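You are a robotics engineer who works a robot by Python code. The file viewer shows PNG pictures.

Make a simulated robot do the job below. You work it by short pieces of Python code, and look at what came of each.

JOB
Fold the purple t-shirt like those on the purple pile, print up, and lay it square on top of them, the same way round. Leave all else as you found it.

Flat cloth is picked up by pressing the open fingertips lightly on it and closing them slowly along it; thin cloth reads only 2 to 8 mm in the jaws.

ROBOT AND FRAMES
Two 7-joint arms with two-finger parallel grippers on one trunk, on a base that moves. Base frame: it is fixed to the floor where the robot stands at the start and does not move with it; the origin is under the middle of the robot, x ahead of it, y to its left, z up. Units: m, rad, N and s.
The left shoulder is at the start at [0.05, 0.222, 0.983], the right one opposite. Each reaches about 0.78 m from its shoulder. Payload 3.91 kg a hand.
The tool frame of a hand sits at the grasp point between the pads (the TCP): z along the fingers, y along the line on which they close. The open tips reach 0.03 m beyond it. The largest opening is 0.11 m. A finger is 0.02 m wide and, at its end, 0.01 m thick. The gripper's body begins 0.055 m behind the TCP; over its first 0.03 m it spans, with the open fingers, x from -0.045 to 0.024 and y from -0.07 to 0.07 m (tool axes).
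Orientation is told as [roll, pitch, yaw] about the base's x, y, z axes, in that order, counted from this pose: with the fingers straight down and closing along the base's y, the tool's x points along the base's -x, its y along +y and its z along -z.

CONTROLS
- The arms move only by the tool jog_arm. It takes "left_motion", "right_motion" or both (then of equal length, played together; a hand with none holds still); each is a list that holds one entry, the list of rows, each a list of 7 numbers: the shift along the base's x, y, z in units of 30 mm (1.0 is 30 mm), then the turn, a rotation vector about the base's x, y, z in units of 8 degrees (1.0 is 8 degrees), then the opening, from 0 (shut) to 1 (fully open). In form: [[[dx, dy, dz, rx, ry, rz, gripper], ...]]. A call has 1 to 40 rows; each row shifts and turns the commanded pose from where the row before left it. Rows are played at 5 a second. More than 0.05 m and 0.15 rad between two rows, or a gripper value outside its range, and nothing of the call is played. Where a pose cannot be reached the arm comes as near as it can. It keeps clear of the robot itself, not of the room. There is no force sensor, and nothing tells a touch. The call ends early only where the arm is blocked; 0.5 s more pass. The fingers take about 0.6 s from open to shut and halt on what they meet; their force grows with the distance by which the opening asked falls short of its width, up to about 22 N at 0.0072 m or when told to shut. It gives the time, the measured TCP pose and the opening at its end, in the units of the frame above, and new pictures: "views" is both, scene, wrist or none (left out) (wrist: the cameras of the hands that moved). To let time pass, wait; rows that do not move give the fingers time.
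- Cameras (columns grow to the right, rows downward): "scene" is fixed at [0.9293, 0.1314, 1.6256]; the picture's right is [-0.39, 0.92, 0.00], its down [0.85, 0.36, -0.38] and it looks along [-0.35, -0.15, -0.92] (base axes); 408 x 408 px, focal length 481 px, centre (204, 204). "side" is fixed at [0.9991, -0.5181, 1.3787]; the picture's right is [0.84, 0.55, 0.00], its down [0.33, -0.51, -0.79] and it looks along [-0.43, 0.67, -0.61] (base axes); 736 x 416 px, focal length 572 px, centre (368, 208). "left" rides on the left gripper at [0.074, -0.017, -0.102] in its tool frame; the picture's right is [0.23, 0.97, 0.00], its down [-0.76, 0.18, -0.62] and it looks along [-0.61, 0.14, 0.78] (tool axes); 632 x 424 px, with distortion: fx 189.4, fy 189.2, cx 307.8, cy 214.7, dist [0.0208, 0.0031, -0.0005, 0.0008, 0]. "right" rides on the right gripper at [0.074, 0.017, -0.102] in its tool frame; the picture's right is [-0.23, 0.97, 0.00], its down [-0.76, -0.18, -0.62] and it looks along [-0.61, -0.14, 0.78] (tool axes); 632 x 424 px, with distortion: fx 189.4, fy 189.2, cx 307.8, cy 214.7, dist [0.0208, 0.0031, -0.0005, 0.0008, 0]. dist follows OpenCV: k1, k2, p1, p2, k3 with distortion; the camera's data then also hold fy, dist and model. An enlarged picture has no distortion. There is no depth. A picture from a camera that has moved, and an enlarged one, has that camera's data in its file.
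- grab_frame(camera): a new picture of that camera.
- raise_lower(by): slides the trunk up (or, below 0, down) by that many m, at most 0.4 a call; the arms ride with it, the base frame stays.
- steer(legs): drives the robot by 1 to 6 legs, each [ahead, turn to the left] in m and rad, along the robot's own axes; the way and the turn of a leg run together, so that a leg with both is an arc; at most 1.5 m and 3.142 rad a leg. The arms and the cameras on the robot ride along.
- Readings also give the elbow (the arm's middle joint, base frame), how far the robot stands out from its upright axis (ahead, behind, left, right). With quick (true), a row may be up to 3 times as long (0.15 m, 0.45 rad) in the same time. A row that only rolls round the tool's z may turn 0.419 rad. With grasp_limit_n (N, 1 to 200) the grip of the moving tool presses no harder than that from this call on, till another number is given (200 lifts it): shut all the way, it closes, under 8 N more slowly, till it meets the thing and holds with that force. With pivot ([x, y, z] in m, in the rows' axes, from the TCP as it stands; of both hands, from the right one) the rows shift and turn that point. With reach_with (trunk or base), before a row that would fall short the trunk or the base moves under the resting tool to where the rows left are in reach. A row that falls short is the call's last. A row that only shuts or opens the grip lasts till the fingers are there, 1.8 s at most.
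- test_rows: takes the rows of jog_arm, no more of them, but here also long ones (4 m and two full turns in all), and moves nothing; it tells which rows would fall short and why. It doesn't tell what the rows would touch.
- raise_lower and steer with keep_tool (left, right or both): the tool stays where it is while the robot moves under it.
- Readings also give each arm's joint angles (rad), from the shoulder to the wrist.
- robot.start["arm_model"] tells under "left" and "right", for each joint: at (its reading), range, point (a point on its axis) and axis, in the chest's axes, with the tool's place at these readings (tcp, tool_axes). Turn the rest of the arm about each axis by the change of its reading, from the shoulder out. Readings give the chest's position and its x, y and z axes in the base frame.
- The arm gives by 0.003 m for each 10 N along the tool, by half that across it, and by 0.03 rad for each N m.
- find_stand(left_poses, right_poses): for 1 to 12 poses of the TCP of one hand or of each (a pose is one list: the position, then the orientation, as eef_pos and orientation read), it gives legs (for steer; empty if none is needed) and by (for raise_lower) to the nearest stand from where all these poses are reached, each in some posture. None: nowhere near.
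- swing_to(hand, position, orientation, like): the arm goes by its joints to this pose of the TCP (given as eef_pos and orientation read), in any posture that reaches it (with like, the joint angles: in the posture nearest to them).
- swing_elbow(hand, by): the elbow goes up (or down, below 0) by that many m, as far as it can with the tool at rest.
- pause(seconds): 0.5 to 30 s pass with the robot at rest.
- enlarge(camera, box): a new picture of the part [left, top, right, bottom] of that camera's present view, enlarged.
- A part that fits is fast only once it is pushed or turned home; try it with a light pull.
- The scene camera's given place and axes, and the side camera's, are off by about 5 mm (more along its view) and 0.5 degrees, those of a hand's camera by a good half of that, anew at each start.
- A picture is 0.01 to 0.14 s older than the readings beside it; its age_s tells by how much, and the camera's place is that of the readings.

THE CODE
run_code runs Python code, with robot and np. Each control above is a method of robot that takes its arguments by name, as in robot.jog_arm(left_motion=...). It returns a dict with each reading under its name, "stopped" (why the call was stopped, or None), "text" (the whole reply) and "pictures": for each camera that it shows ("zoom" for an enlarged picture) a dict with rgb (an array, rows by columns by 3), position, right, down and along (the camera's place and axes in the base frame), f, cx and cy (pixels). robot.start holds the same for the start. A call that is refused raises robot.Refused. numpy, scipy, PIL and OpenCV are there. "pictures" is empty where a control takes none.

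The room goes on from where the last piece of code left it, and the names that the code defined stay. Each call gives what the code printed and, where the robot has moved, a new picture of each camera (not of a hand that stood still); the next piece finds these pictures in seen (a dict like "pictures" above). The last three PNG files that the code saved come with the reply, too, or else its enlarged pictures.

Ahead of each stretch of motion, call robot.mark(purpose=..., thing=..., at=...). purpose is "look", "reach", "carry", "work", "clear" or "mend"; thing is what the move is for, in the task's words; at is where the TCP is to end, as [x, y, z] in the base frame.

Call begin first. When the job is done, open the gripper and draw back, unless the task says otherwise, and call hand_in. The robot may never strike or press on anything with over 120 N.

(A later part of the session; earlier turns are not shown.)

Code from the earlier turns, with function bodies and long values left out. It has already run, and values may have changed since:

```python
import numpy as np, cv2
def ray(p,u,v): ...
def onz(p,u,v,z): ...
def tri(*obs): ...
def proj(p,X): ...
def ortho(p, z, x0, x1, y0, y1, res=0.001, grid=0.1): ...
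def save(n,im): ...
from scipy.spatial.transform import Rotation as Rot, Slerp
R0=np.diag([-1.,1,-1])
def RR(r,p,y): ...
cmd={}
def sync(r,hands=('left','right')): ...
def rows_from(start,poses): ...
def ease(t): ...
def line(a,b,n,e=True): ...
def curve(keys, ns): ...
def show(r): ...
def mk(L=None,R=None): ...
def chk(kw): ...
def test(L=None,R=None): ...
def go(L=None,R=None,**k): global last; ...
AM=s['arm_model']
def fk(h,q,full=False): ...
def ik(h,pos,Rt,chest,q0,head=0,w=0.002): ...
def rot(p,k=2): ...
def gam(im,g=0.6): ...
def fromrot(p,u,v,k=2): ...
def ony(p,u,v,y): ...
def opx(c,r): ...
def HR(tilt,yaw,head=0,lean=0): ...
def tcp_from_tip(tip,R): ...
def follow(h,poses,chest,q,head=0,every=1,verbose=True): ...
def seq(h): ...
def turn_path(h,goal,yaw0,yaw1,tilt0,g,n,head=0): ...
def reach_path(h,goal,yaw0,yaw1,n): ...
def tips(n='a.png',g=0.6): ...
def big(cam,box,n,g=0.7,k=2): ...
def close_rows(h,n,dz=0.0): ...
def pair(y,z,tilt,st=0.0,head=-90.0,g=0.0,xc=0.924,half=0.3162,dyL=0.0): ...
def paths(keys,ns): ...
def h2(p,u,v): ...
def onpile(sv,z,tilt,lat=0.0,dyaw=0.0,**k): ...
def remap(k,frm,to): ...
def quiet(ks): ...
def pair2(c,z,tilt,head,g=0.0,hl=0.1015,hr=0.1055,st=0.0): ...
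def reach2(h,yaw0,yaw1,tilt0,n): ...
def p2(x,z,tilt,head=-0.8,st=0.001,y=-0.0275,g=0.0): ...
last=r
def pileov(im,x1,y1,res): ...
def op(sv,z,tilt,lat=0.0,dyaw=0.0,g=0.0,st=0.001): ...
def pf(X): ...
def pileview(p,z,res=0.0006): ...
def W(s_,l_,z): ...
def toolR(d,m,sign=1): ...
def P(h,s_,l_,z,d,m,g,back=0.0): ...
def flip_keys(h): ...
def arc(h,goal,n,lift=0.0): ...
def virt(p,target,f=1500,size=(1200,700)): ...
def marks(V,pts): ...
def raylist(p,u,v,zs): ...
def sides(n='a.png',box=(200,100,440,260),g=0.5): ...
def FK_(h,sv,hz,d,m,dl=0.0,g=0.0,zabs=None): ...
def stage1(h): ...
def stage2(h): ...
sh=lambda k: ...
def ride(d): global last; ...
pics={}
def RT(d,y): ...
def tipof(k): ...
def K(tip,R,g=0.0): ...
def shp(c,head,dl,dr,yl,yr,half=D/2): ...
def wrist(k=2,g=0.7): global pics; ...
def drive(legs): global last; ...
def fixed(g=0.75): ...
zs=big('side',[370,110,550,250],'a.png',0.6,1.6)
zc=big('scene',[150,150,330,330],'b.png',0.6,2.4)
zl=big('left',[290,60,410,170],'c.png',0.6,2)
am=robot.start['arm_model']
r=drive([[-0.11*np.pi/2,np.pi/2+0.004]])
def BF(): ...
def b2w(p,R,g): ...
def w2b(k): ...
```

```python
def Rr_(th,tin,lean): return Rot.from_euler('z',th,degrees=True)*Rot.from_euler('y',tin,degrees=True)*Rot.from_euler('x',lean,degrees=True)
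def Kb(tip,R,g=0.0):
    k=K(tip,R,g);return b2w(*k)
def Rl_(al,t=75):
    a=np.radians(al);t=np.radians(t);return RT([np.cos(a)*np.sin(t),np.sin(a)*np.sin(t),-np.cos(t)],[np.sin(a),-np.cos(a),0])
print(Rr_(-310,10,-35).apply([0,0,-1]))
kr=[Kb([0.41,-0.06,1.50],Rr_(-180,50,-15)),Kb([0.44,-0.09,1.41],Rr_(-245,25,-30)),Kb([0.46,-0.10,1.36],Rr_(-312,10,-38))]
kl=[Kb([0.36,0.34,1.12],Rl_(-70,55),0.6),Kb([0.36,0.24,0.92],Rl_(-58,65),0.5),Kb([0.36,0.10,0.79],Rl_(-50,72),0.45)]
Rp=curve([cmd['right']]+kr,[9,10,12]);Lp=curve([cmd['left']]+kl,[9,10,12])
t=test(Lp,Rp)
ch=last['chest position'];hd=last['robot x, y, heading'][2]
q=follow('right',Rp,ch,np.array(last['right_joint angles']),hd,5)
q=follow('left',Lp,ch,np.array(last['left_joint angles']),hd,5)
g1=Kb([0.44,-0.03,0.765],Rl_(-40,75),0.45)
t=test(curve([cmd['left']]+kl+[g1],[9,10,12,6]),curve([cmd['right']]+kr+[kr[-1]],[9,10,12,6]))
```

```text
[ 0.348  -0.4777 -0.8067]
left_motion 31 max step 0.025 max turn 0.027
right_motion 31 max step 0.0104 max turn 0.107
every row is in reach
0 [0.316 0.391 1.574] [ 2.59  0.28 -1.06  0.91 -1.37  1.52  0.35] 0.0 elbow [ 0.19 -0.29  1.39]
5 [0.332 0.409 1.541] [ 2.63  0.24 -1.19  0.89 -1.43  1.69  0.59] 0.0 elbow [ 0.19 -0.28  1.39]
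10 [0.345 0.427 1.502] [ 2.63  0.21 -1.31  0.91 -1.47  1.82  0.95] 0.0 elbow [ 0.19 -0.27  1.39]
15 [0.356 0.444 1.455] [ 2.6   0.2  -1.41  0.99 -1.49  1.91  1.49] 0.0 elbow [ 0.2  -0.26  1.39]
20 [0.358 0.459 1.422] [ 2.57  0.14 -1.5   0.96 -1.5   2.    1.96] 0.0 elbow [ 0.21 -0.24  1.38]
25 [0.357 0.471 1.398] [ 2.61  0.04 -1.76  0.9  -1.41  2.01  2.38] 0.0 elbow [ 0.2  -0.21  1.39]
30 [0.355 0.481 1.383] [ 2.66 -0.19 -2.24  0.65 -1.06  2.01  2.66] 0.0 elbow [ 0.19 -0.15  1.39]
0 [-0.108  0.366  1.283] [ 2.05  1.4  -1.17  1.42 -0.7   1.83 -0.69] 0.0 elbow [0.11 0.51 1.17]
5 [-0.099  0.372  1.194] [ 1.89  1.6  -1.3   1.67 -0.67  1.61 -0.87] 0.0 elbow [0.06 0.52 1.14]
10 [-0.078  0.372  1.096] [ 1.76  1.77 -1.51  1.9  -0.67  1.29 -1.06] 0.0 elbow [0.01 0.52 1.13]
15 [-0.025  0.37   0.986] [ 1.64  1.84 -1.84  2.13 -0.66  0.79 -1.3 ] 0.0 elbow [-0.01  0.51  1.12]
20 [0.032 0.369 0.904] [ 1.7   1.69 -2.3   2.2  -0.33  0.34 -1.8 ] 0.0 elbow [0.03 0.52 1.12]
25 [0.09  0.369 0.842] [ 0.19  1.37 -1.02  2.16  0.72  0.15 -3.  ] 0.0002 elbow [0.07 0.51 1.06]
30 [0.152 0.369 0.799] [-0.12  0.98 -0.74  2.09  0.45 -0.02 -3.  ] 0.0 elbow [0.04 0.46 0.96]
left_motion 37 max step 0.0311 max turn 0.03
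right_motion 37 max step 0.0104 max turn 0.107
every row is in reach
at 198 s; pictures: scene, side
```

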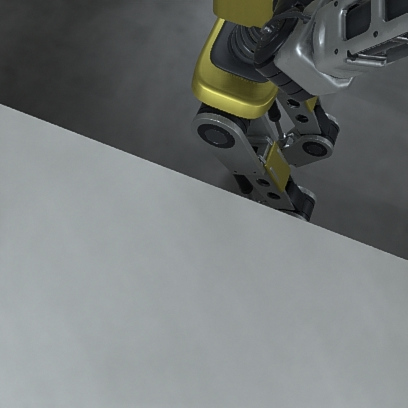

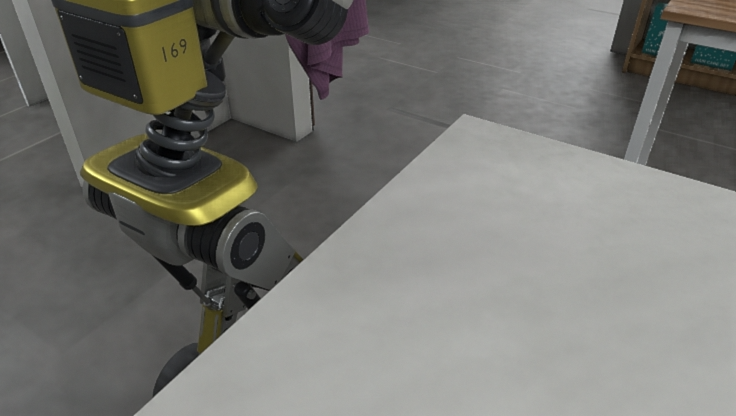

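```python
kr=[Kb([0.41,-0.06,1.50],Rr_(-180,50,-18)),Kb([0.44,-0.09,1.41],Rr_(-245,25,-36)),Kb([0.46,-0.10,1.35],Rr_(-312,10,-48))]
kl=[Kb([0.38,0.34,1.12],Rl_(-72,55),0.6),Kb([0.39,0.26,0.93],Rl_(-70,60),0.5),Kb([0.39,0.16,0.80],Rl_(-66,66),0.45)]
Rp=curve([cmd['right']]+kr,[9,10,12]);Lp=curve([cmd['left']]+kl,[9,10,12])
t=test(Lp,Rp)
q=follow('right',Rp,ch,np.array(last['right_joint angles']),hd,10)
q=follow('left',Lp,ch,np.array(last['left_joint angles']),hd,10)
if 'every row' in t['text']:
    robot.mark(purpose='mend',thing='purple t-shirt (hem)',at=[float(v) for v in kl[-1][0]])
    r=go(Lp,Rp)
    r=robot.pause(seconds=2);last=r
    wrist();zs=big('side',[260,40,460,200],'a.png',0.6,1.6)
```

```text
left_motion 31 max step 0.0226 max turn 0.01
right_motion 31 max step 0.0102 max turn 0.105
every row is in reach
0 [0.316 0.391 1.574] [ 2.59  0.28 -1.06  0.91 -1.37  1.52  0.34] 0.0 elbow [ 0.19 -0.29  1.39]
10 [0.347 0.427 1.502] [ 2.61  0.26 -1.28  0.97 -1.45  1.78  0.97] 0.0 elbow [ 0.19 -0.28  1.39]
20 [0.36  0.457 1.419] [ 2.57  0.23 -1.48  1.15 -1.52  1.91  2.04] 0.0 elbow [ 0.21 -0.27  1.38]
30 [0.353 0.478 1.37 ] [ 2.63 -0.05 -1.94  0.97 -1.39  2.01  2.86] 0.0 elbow [ 0.2  -0.19  1.39]
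0 [-0.108  0.369  1.282] [ 2.04  1.39 -1.17  1.41 -0.7   1.83 -0.7 ] 0.0 elbow [0.11 0.51 1.17]
10 [-0.081  0.397  1.098] [ 1.72  1.65 -1.48  1.77 -0.66  1.35 -1.11] 0.0 elbow [0.05 0.52 1.13]
20 [0.004 0.404 0.917] [ 1.42  1.55 -1.85  1.95 -0.5   0.7  -1.6 ] 0.0 elbow [0.07 0.52 1.12]
30 [0.088 0.404 0.812] [ 0.95  1.25 -1.74  1.89  0.04  0.36 -2.27] 0.0 elbow [0.14 0.5  1.07]
t 205.3 stopped None
left [0.0895, 0.4038, 0.8127] [   0.1   65.8 -154.6] gap 0.0498 q [0.963, 1.25, -1.751, 1.894, 0.042, 0.349, -2.274] elb [-0.2187, 0.1586, 1.0656]
right [0.353, 0.4785, 1.3679] [-47.8  10.  139.6] gap 0.0039 q [2.681, -0.066, -2.049, 0.983, -1.288, 1.946, 2.852] elb [0.4638, 0.2251, 1.3946]
base [0.2818, 0.0299, 1.597] chest [0.2835, 0.0302, 1.1337] [-0.376, 0.106] [0.474, 0.293, 0.562, 0.293]
at 210 s; pictures: scene, right, left, side, l.png, r.png, a.png
```

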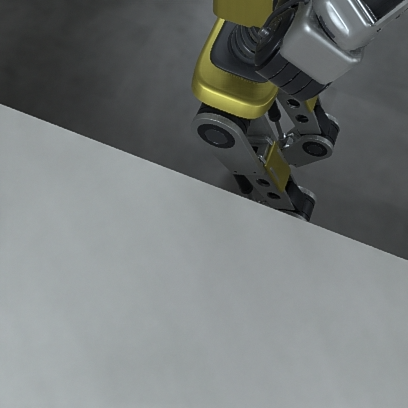

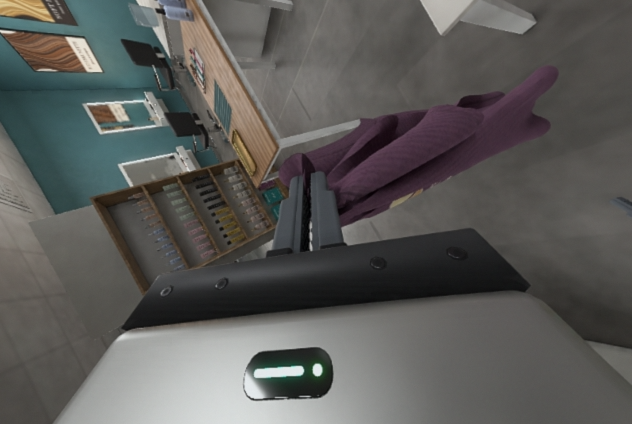

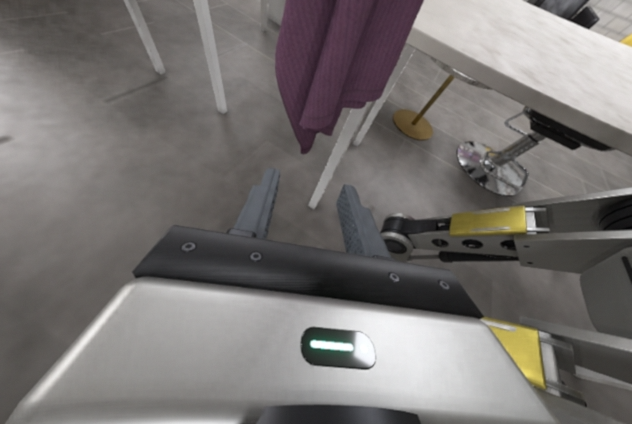

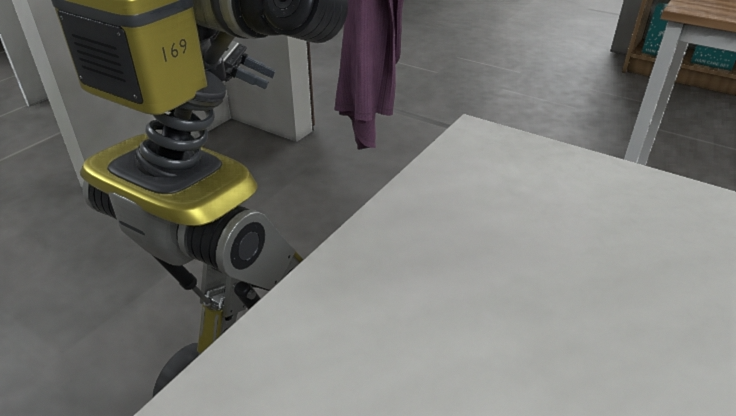

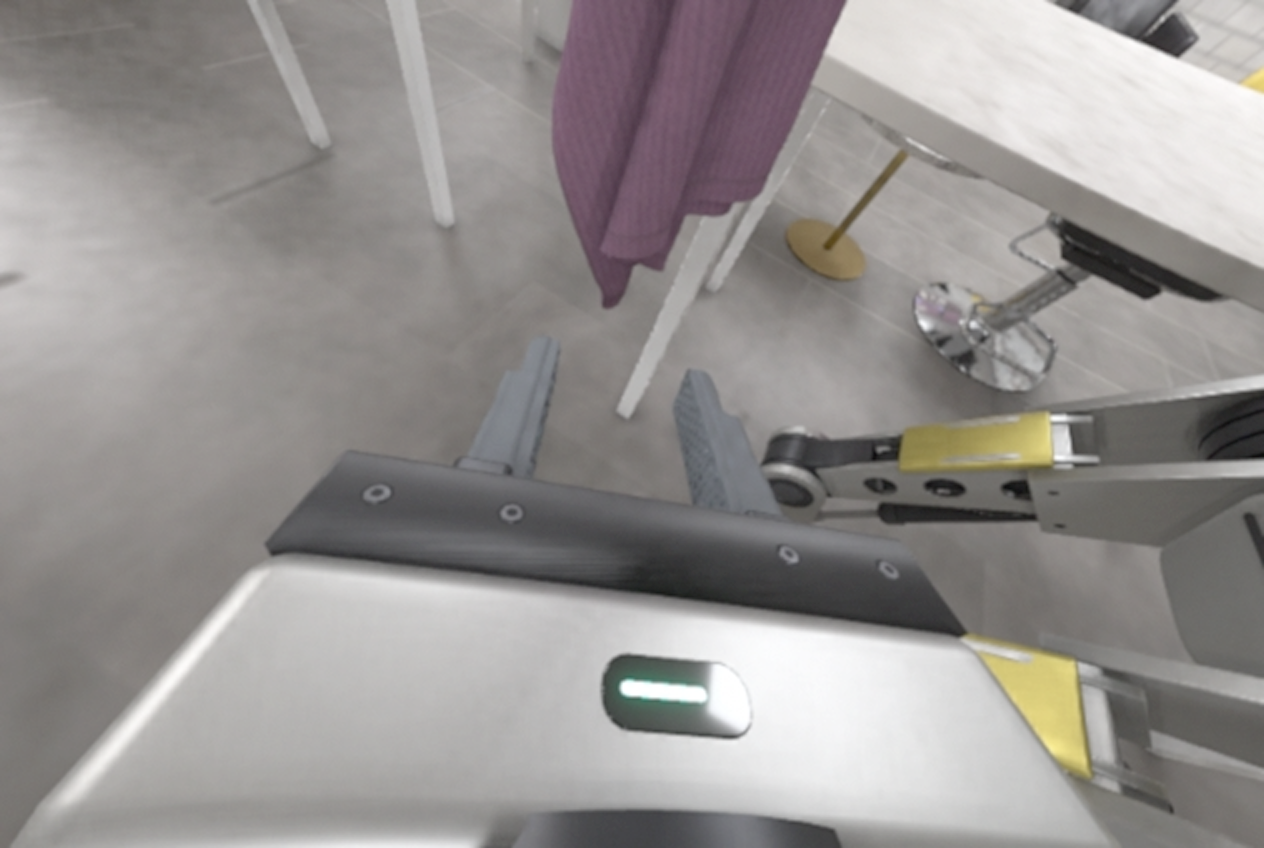

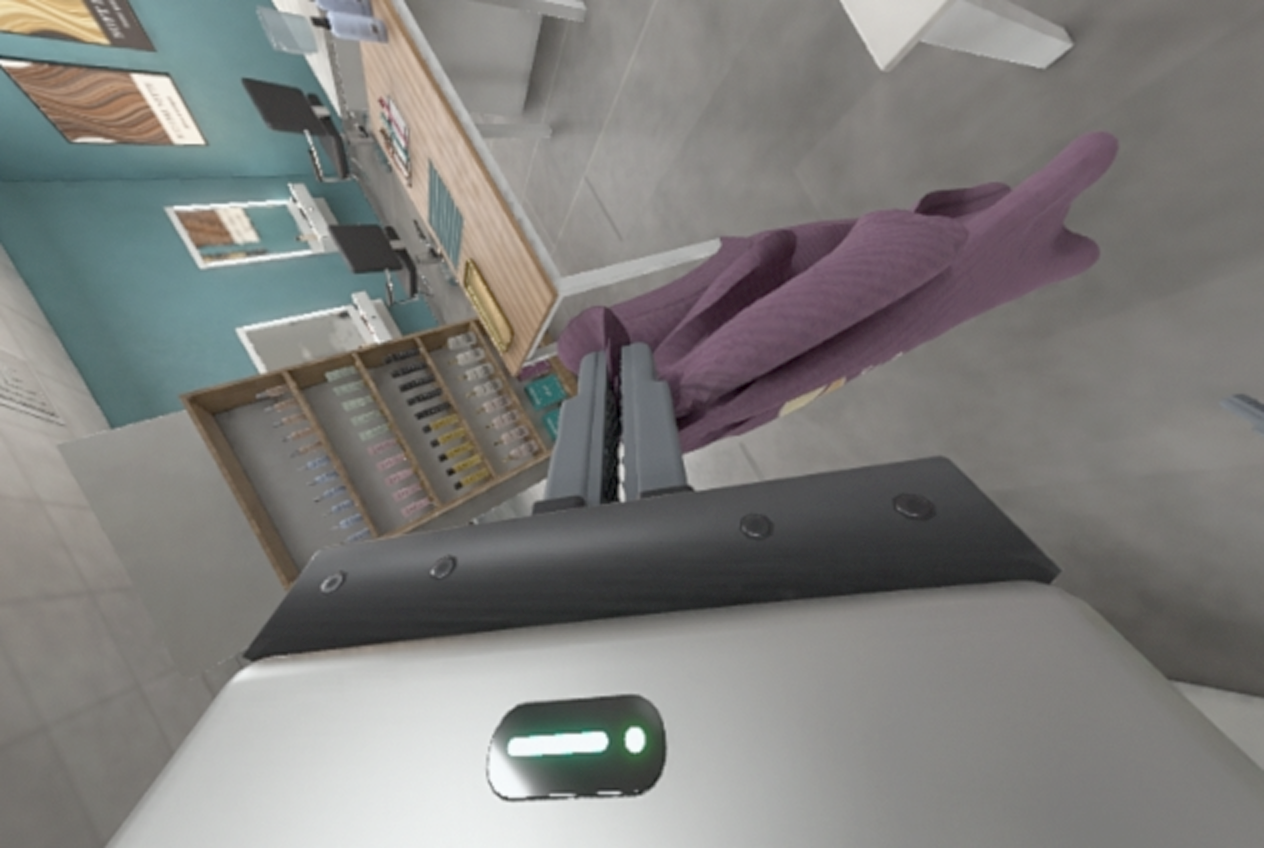

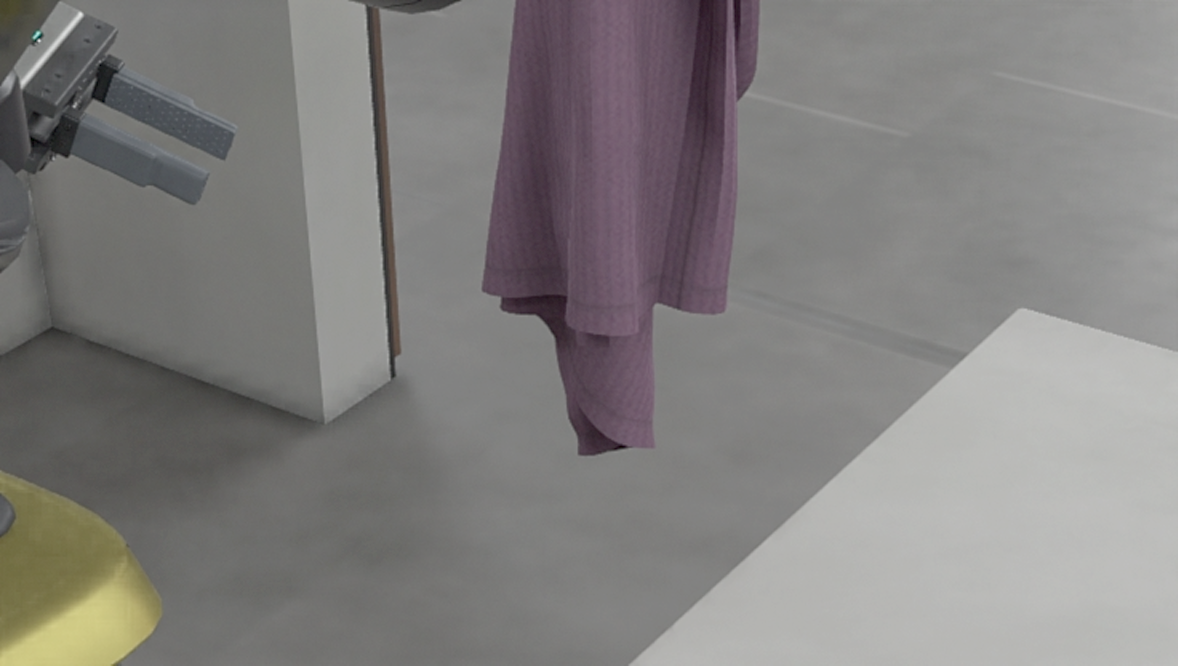

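```python
zr=big('right',[440,50,590,160],'b.png',0.6,2)
zl=big('left',[270,40,410,165],'c.png',0.6,2)
pr_=pics['right'];pl_=pics['left']
for n,obs in (('p2',[(pr_,1105/2,138/2),(zs,602/1.6,334/1.6),(pl_,755/2,197/2)]),('p1',[(pr_,1096/2,256/2),(zs,485/1.6,290/1.6),(pl_,615/2,255/2)]),('p3',[(pr_,1005/2,188/2),(zs,722/1.6,311/1.6)])):
    X,e=tri(*obs);o,Z=BF();print(n,X.round(3),e,'base',Z.inv().apply(X-o).round(3))
print(w2b([tipof(cmd['right']),cmd['right'][1],0])[0])
```

```text
p2 [0.369 0.42  0.758] [0.0041, 0.0059, 0.0028] base [ 0.387 -0.097  0.758]
p1 [0.258 0.471 0.731] [0.0119, 0.0027, 0.0103] base [0.442 0.012 0.731]
p3 [0.39  0.491 0.748] [0.0142, 0.0142] base [ 0.459 -0.121  0.748]
[ 0.4599 -0.1009  1.35  ]
at 213 s; pictures: b.png, c.png
```

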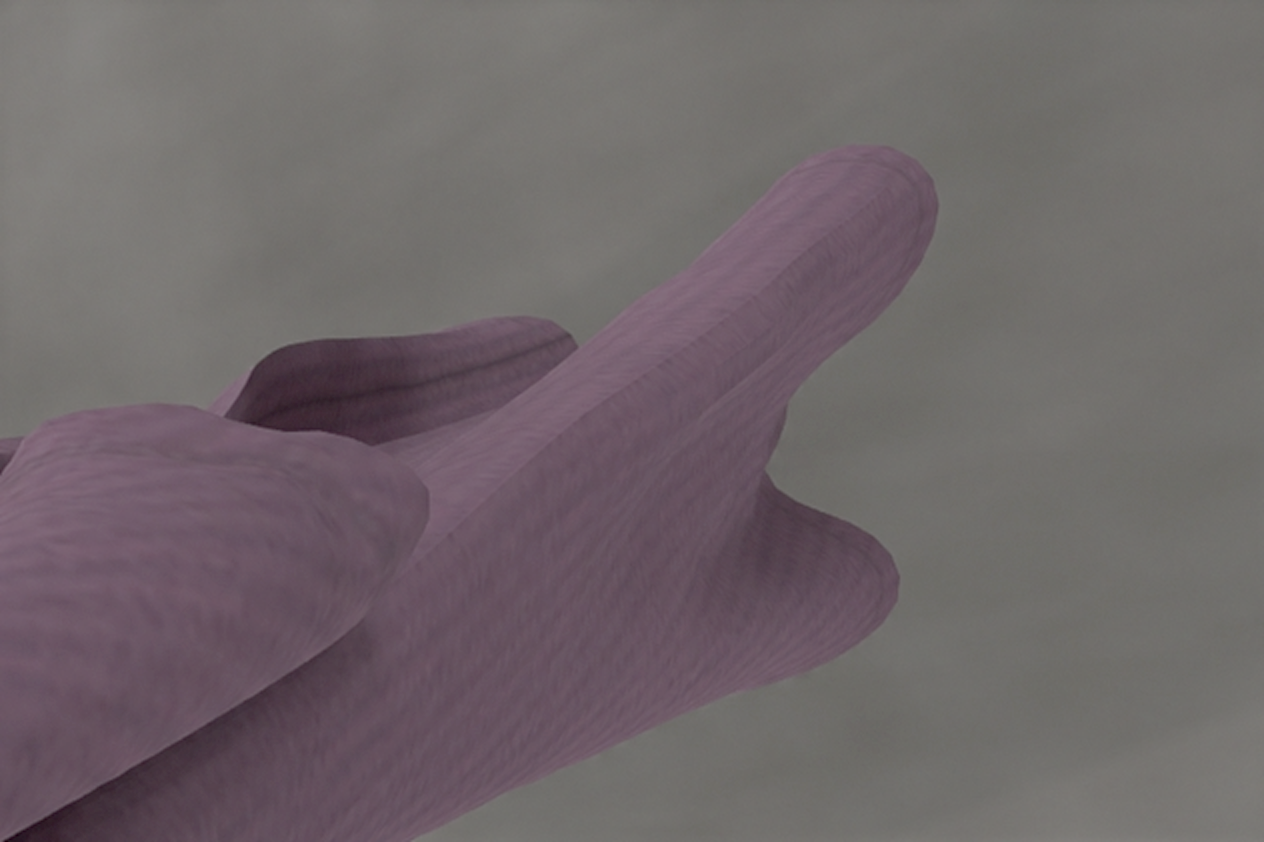

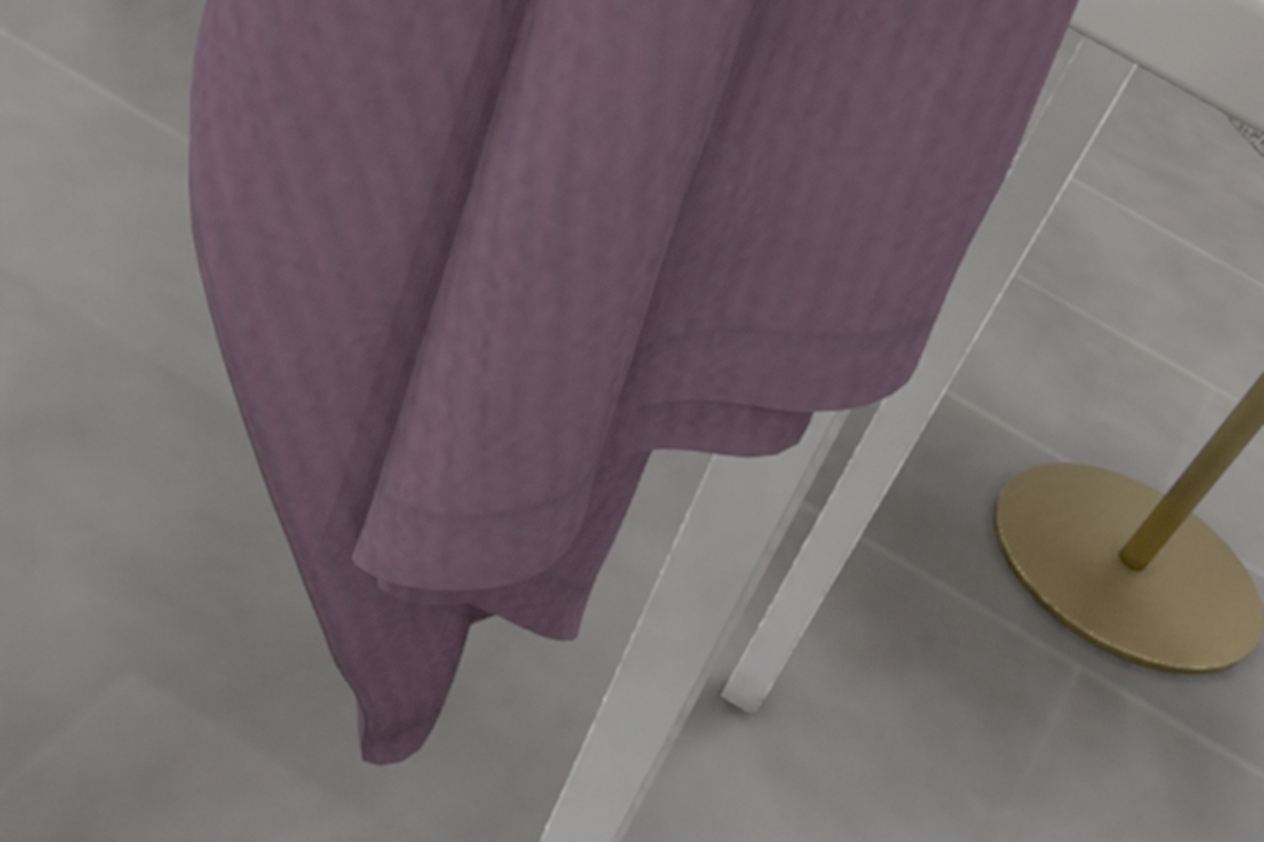

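```python
o,Z=BF()
for uv in [(780,185),(870,148),(938,200),(880,310),(800,390),(768,470),(850,525),(898,585),(800,670),(577,342),(530,318)]:
    print(uv,Z.inv().apply(onz(zr,uv[0]/2,uv[1]/2,0.755)-o).round(3))
def psi(Q,a=25):
    c=-Q[:,0]*np.cos(np.radians(a))+Q[:,2]*np.sin(np.radians(a));dn=np.array([0,0,-1.])
    ax=np.cross(c,dn);ang=np.arccos(np.clip(c@dn,-1,1));n=Rot.from_rotvec(ax/np.linalg.norm(ax)*ang).apply(Q[:,1])
    return np.degrees(np.arctan2(n[1],n[0])),np.degrees(ang)
qr=np.array(last['right_joint angles']);P_,Q_=fk('right',qr);print(P_,psi(Q_),psi(Q_,0))
print(psi(Rr_(-135,71,0).as_matrix()@R0))
from scipy.optimize import minimize
rg=np.array(AM['right']['range'])
for tgt in ([0.46,-0.10,0.21],[0.46,-0.10,0.12],[0.48,0.0,0.15],[0.45,-0.2,0.15],[0.48,-0.1,0.05]):
    def cost(q):
        P,Q=fk('right',q);tip=P+0.03*Q[:,2];ps,an=psi(Q);ps=(ps+360)%360
        return 3000*np.sum((tip-tgt)**2)+0.01*ps+0.002*max(0,an-75)**2+0.02*np.sum((q-qr)**2)
    res=minimize(cost,qr,bounds=[(a+0.07,b-0.07) for a,b in rg]);q=res.x;P,Q,pts=fk('right',q,True)
    print(tgt,q.round(2),(P+0.03*Q[:,2]).round(3),np.round(psi(Q),0),'d',Q[:,2].round(2),'eul',Rot.from_matrix(Q@R0).as_euler('xyz',degrees=True).round(0),'elb',pts[3].round(2))
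```

```text
(780, 185) [ 0.4   -0.11   0.755]
(870, 148) [ 0.385 -0.104  0.755]
(938, 200) [ 0.381 -0.083  0.755]
(880, 310) [ 0.399 -0.066  0.755]
(800, 390) [ 0.418 -0.058  0.755]
(768, 470) [ 0.431 -0.042  0.755]
(850, 525) [ 0.425 -0.017  0.755]
(898, 585) [0.424 0.004 0.755]
(800, 670) [0.448 0.014 0.755]
(577, 342) [ 0.447 -0.104  0.755]
(530, 318) [ 0.452 -0.118  0.755]
[ 0.4464 -0.0812  0.234 ] (np.float64(172.01150080183376), np.float64(64.11282384840948)) (np.float64(-174.01673768225402), np.float64(80.0263201455937))
(np.float64(-45.0), np.float64(5.999999999999904))
[0.46, -0.1, 0.21] [ 2.62  0.04 -2.36  0.57 -0.4   1.94  2.93] [ 0.461 -0.1    0.21 ] [128.  78.] d [ 0.17  0.15 -0.97] eul [  1. -13.  38.] elb [ 0.21 -0.22  0.25]
[0.46, -0.1, 0.12] [ 2.36  0.26 -2.5   0.74  0.22  1.94  2.93] [ 0.46 -0.1   0.12] [97. 79.] d [-0.37  0.63 -0.68] eul [47. -6. 36.] elb [ 0.27 -0.29  0.2 ]
[0.48, 0.0, 0.15] [ 2.38 -0.13 -2.5   0.35  0.04  1.94  2.93] [ 0.48 -0.    0.15] [121.  79.] d [-0.07  0.39 -0.92] eul [ 20. -13.  42.] elb [ 0.26 -0.17  0.2 ]
[0.45, -0.2, 0.15] [ 2.55  0.44 -2.5   0.82 -0.07  1.94  2.93] [ 0.45 -0.2   0.15] [99. 79.] d [-0.15  0.55 -0.82] eul [ 33. -10.  29.] elb [ 0.22 -0.34  0.22]
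[0.48, -0.1, 0.05] [ 2.18  0.86 -2.48  1.7   0.96  1.12  2.93] [ 0.48 -0.1   0.05] [ 0. 74.] d [0.1  0.96 0.27] eul [108.  25.   2.] elb [ 0.23 -0.44  0.1 ]
at 213 s; pictures: none, as the robot has not moved
```

```python
for e,tp in (([12,-8,38],[0.45,-0.14,1.30]),([5,-8,40],[0.45,-0.12,1.31]),([0,-5,44],[0.45,-0.12,1.30])):
    R=Rot.from_euler('xyz',e,degrees=True);print(e,psi(R.as_matrix()@R0))
    Rp=line(cmd['right'],Kb(tp,R),16)
    Lp=line(cmd['left'],Kb([0.35,0.09,0.76],Rl_(-55,70),0.45),16)
    t=test(Lp,Rp)
    if 'every row' in t['text']: break
if 'every row' in t['text']:
    r=go(Lp,Rp)
    r=robot.pause(seconds=1.5);last=r
    wrist();zs=big('side',[260,40,460,200],'a.png',0.6,1.6)
```

```text
[12, -8, 38] (np.float64(120.86006101680317), np.float64(73.54714138365844))
left_motion 16 max step 0.0073 max turn 0.016
right_motion 16 max step 0.0059 max turn 0.086
every row is in reach
t 217.2 stopped None
left [0.1615, 0.3605, 0.771] [   0.1   70.  -143.7] gap 0.0498 q [0.047, 1.004, -0.963, 1.995, 0.316, 0.047, -2.864] elb [-0.1839, 0.0908, 0.9582]
right [0.4171, 0.4838, 1.3278] [ 11.9  -8.1 129.3] gap 0.0039 q [2.543, 0.278, -2.169, 0.812, -0.478, 1.937, 3.016] elb [0.5661, 0.2579, 1.3689]
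base [0.2818, 0.0299, 1.597] chest [0.2835, 0.0303, 1.1341] [-0.376, 0.106] [0.506, 0.293, 0.536, 0.36]
at 219 s; pictures: scene, right, left, side, l.png, r.png, a.png
```

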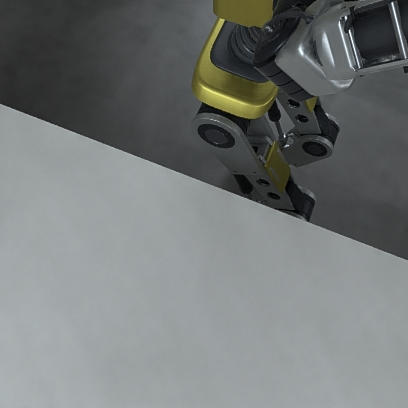

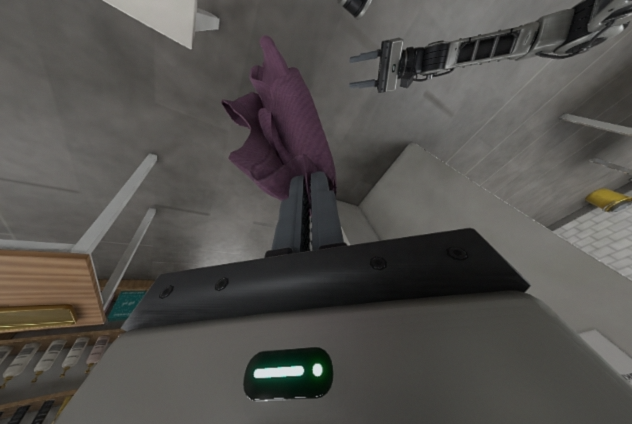

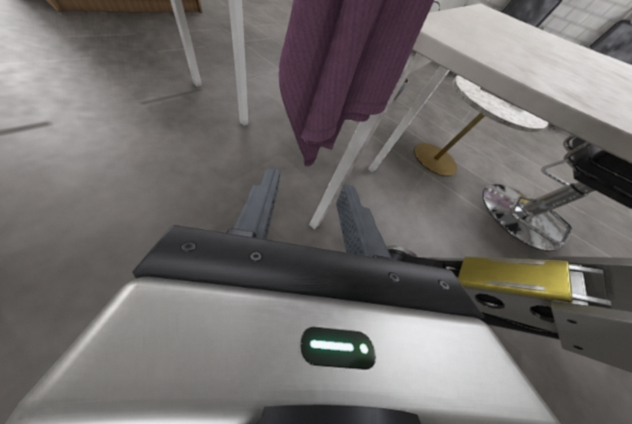

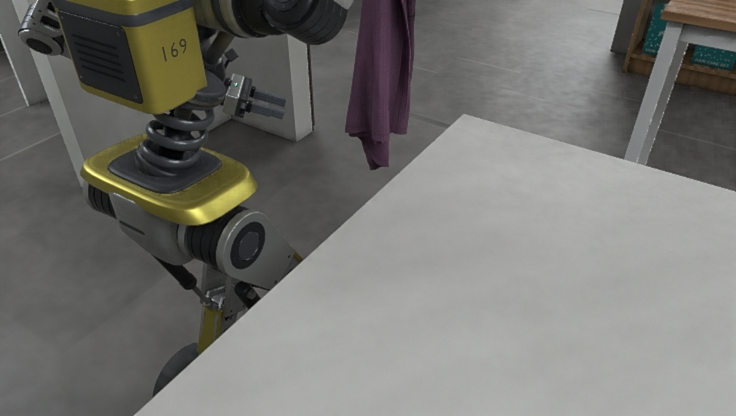

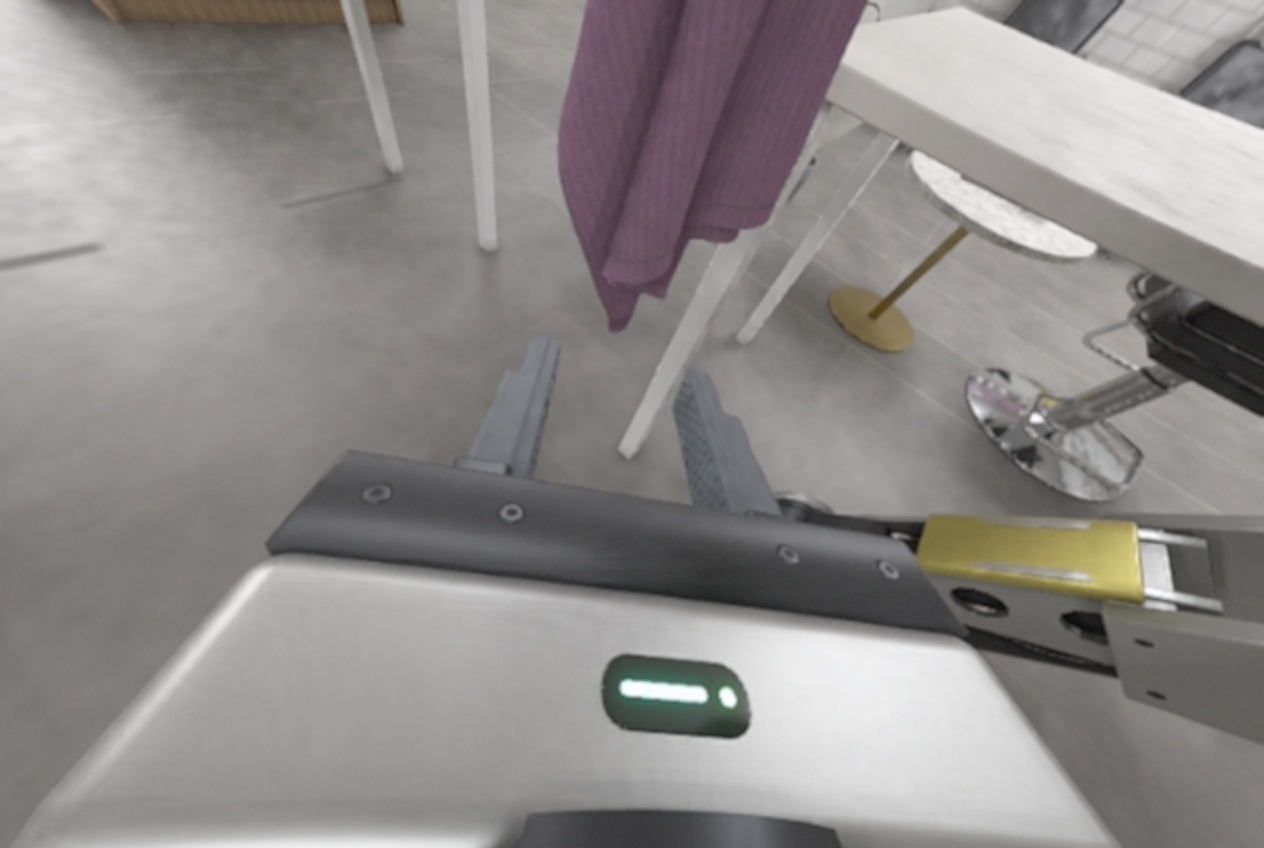

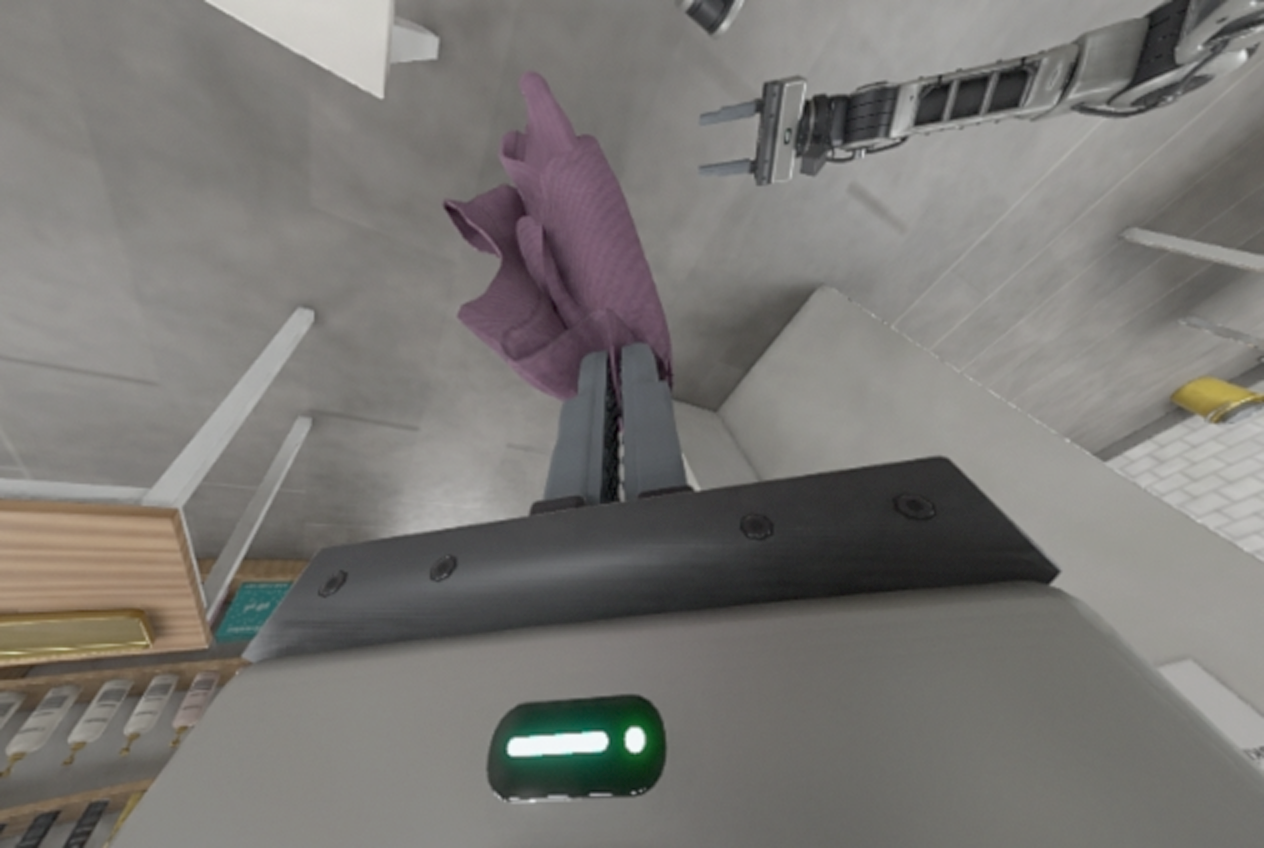

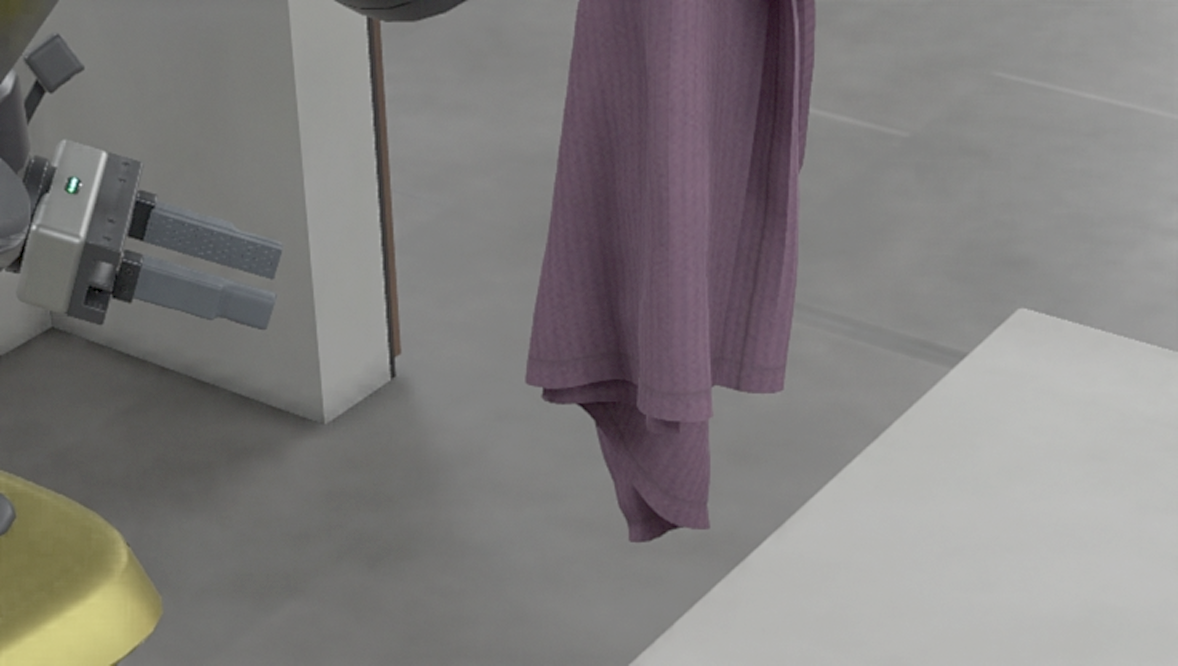

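```python
zr=big('right',[235,25,315,95],'b.png',0.6,2)
pr_=pics['right'];pl_=pics['left']
X,e=tri((pr_,530/2,74/2),(zs,680/1.6,420/1.6),(pl_,765/2,222/2));print(Z.inv().apply(X-o).round(3),e)
ql=np.array(last['left_joint angles']);qr=np.array(last['right_joint angles'])
for tp,R,al in (([0.55,-0.04,1.31],Rr_(-305,10,-48),5),([0.55,-0.06,1.30],Rr_(-312,10,-48),5),([0.56,-0.06,1.30],Rr_(-312,10,-55),10)):
    print(tp)
    Rp=line(cmd['right'],Kb(tp,R),24)
    pt=np.array(tp)+[-0.075,0.003,-0.592];a=np.radians(al);dv=np.array([np.cos(a),np.sin(a),0])
    pre=Kb(pt-0.04*dv+[0,0,0.04],Rl_(al,70),0.55);gr=Kb(pt+0.045*dv+[0,0,0.03],Rl_(al,70),0.55)
    Lp=curve([cmd['left'],pre,gr],[24,6])
    t=test(Lp,Rp+[Rp[-1]]*6)
    q=follow('left',Lp,ch,ql,hd,29);q=follow('right',Rp,ch,qr,hd,23)
```

```text
[ 0.379 -0.154  0.728] [0.0024, 0.0037, 0.0025]
[0.55, -0.04, 1.31]
left_motion 30 max step 0.0173 max turn 0.044
right_motion 30 max step 0.0077 max turn 0.059
every row is in reach
0 [0.173 0.361 0.77 ] [-0.05  0.93 -0.86  2.02  0.28 -0.03 -2.89] 0.0 elbow [0.05 0.45 0.94]
29 [0.304 0.522 0.758] [ 0.   -0.4  -0.45  1.31 -1.44 -0.65 -1.93] 0.0 elbow [0.07 0.1  0.86]
0 [0.414 0.486 1.329] [ 2.54  0.25 -2.17  0.78 -0.49  1.95  3.  ] 0.0 elbow [ 0.22 -0.28  1.37]
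23 [0.292 0.564 1.33 ] [ 2.44 -0.4  -2.36  0.42 -1.13  1.76  2.57] 0.0001 elbow [ 0.23 -0.09  1.33]
[0.55, -0.06, 1.3]
left_motion 30 max step 0.0172 max turn 0.044
right_motion 30 max step 0.007 max turn 0.057
every row is in reach
0 [0.174 0.361 0.77 ] [-0.05  0.92 -0.86  2.02  0.28 -0.03 -2.89] 0.0 elbow [0.05 0.45 0.94]
29 [0.324 0.523 0.748] [ 0.06 -0.4  -0.51  1.19 -1.48 -0.71 -1.81] 0.0 elbow [0.08 0.1  0.87]
0 [0.415 0.486 1.329] [ 2.54  0.25 -2.18  0.78 -0.49  1.95  3.  ] 0.0 elbow [ 0.22 -0.28  1.37]
23 [0.31  0.567 1.32 ] [ 2.4  -0.4  -2.39  0.39 -1.17  1.83  2.63] 0.0001 elbow [ 0.24 -0.09  1.32]
[0.56, -0.06, 1.3]
left_motion 30 max step 0.0171 max turn 0.047
right_motion 30 max step 0.0074 max turn 0.063
every row is in reach
0 [0.175 0.361 0.77 ] [-0.05  0.92 -0.86  2.02  0.28 -0.04 -2.89] 0.0 elbow [0.05 0.45 0.94]
29 [0.323 0.533 0.748] [ 0.15 -0.4  -0.56  1.09 -1.47 -0.85 -1.71] 0.0 elbow [0.11 0.1  0.87]
0 [0.415 0.486 1.329] [ 2.54  0.25 -2.18  0.78 -0.49  1.95  3.  ] 0.0 elbow [ 0.22 -0.28  1.37]
23 [0.309 0.575 1.317] [ 2.48 -0.4  -2.49  0.58 -1.12  1.69  2.72] 0.0 elbow [ 0.23 -0.1   1.34]
at 219 s; pictures: scene, side, b.png
```

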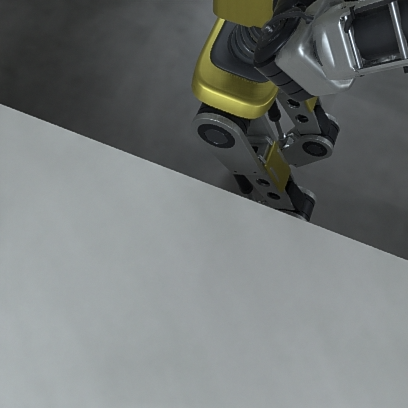

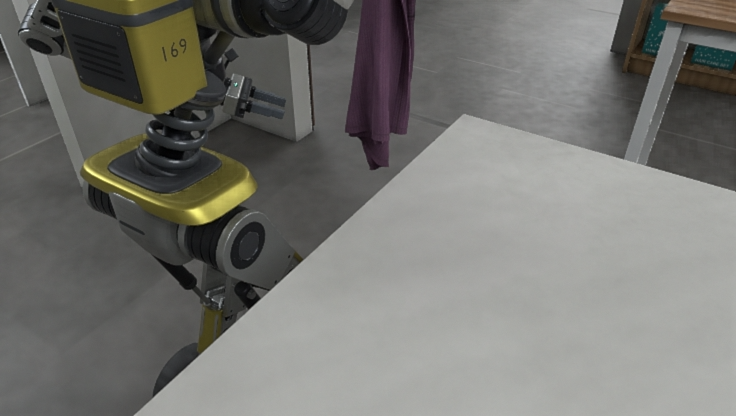

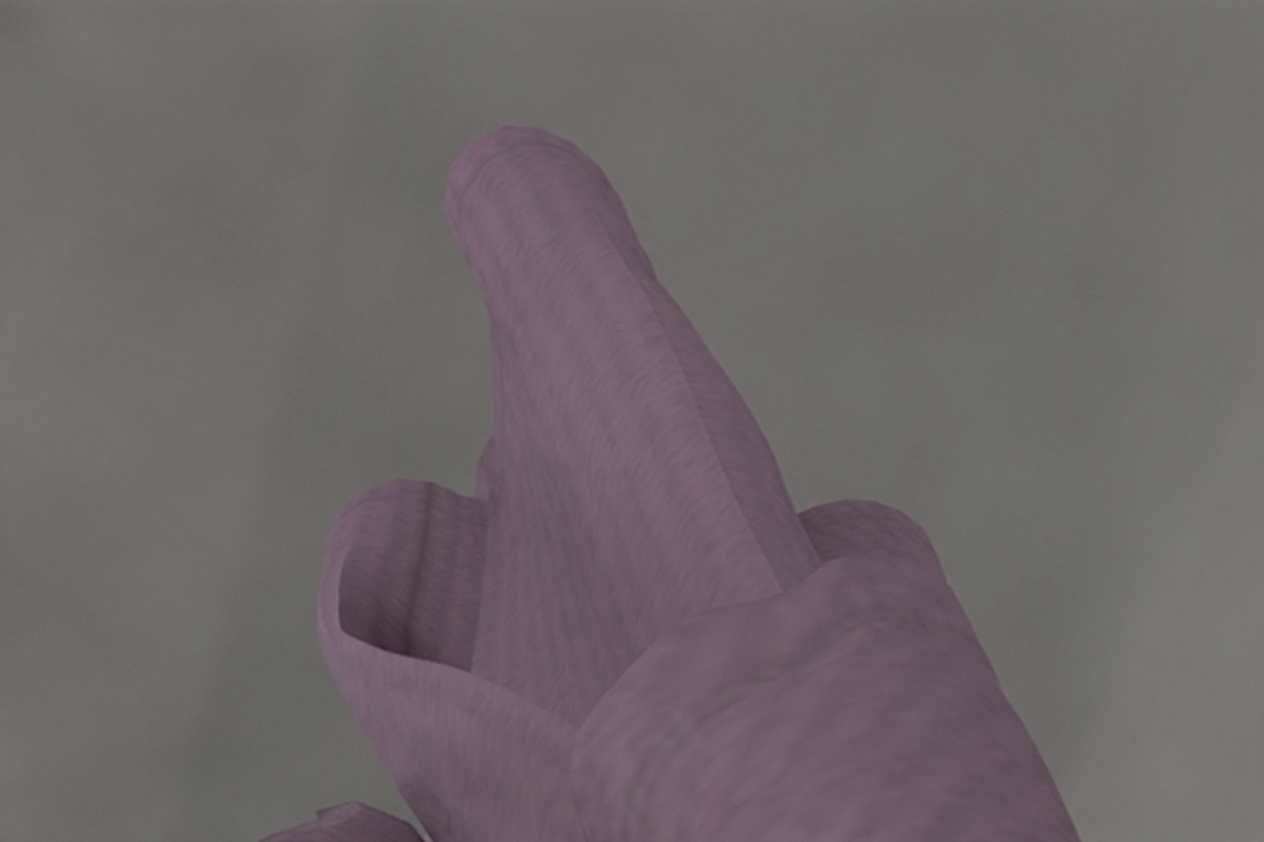

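```python
tp=[0.55,-0.06,1.305];al=3
Rp=line(cmd['right'],Kb(tp,Rr_(-312,10,-46)),22)
pt=np.array(tp)+[-0.075,0.0,-0.592];a=np.radians(al);dv=np.array([np.cos(a),np.sin(a),0])
pre=Kb(pt-0.045*dv+[0,0,0.045],Rl_(al,70),0.55)
Lp=line(cmd['left'],pre,22)
t=test(Lp,Rp)
if 'every row' in t['text']:
    robot.mark(purpose='mend',thing='purple t-shirt (hem)',at=[float(v) for v in pre[0]])
    r=go(Lp,Rp)
    r=robot.pause(seconds=1.0);last=r
    wrist();zs=big('side',[260,40,460,200],'a.png',0.6,1.6)
```

```text
left_motion 22 max step 0.0108 max turn 0.057
right_motion 22 max step 0.0077 max turn 0.061
right hand would fall short: row 18, 19, 21, 22 (row 18: the arm would meet the robot's body; short by 0.003 m and 0.017 rad; the last pose is in reach with the trunk moved by 0.1 m; with reach_with the robot looks for a place from which the rows are in reach)
at 219 s; pictures: scene, side
```

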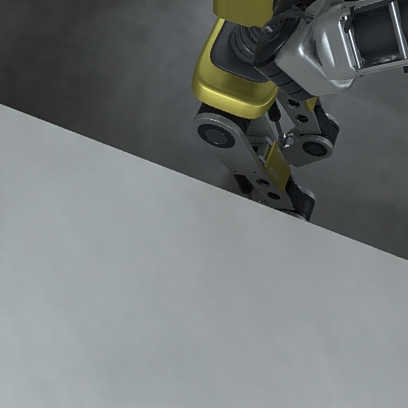

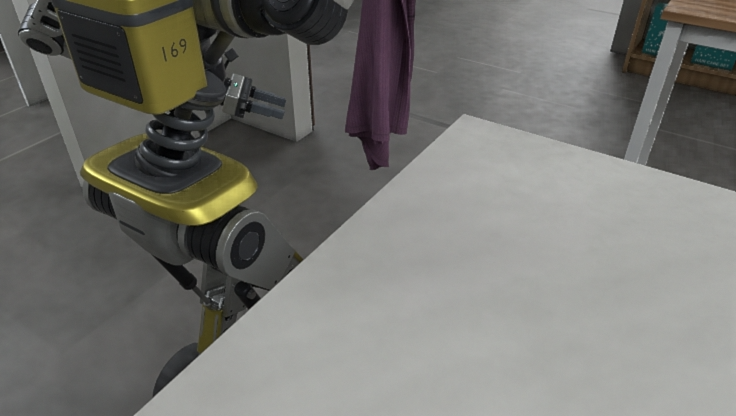

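```python
tp=[0.545,-0.065,1.298];al=3
Rp=line(cmd['right'],Kb(tp,Rr_(-312,10,-48)),22)
pt=np.array(tp)+[-0.075,0.0,-0.592];a=np.radians(al);dv=np.array([np.cos(a),np.sin(a),0])
pre=Kb(pt-0.045*dv+[0,0,0.045],Rl_(al,70),0.55)
Lp=line(cmd['left'],pre,22)
t=test(Lp,Rp)
if 'every row' in t['text']:
    robot.mark(purpose='mend',thing='purple t-shirt (hem)',at=[float(v) for v in pre[0]])
    r=go(Lp,Rp)
    r=robot.pause(seconds=1.0);last=r
    wrist();zs=big('side',[260,40,460,200],'a.png',0.6,1.6)
```

```text
left_motion 22 max step 0.0109 max turn 0.057
right_motion 22 max step 0.0073 max turn 0.063
every row is in reach
t 226.5 stopped None
left [0.342, 0.4265, 0.76] [ -0.2  69.9 -85.9] gap 0.0657 q [0.309, -0.007, -1.353, 1.47, -0.92, -1.389, -1.613] elb [0.0766, 0.1687, 0.8544]
right [0.3146, 0.5618, 1.3158] [-48.    9.9 139.5] gap 0.0039 q [2.428, -0.319, -2.232, 0.548, -1.288, 1.831, 2.723] elb [0.392, 0.2759, 1.3379]
base [0.2818, 0.0299, 1.597] chest [0.2835, 0.0301, 1.134] [-0.376, 0.106] [0.558, 0.293, 0.293, 0.293]
at 228 s; pictures: scene, right, left, side, l.png, r.png, a.png
```

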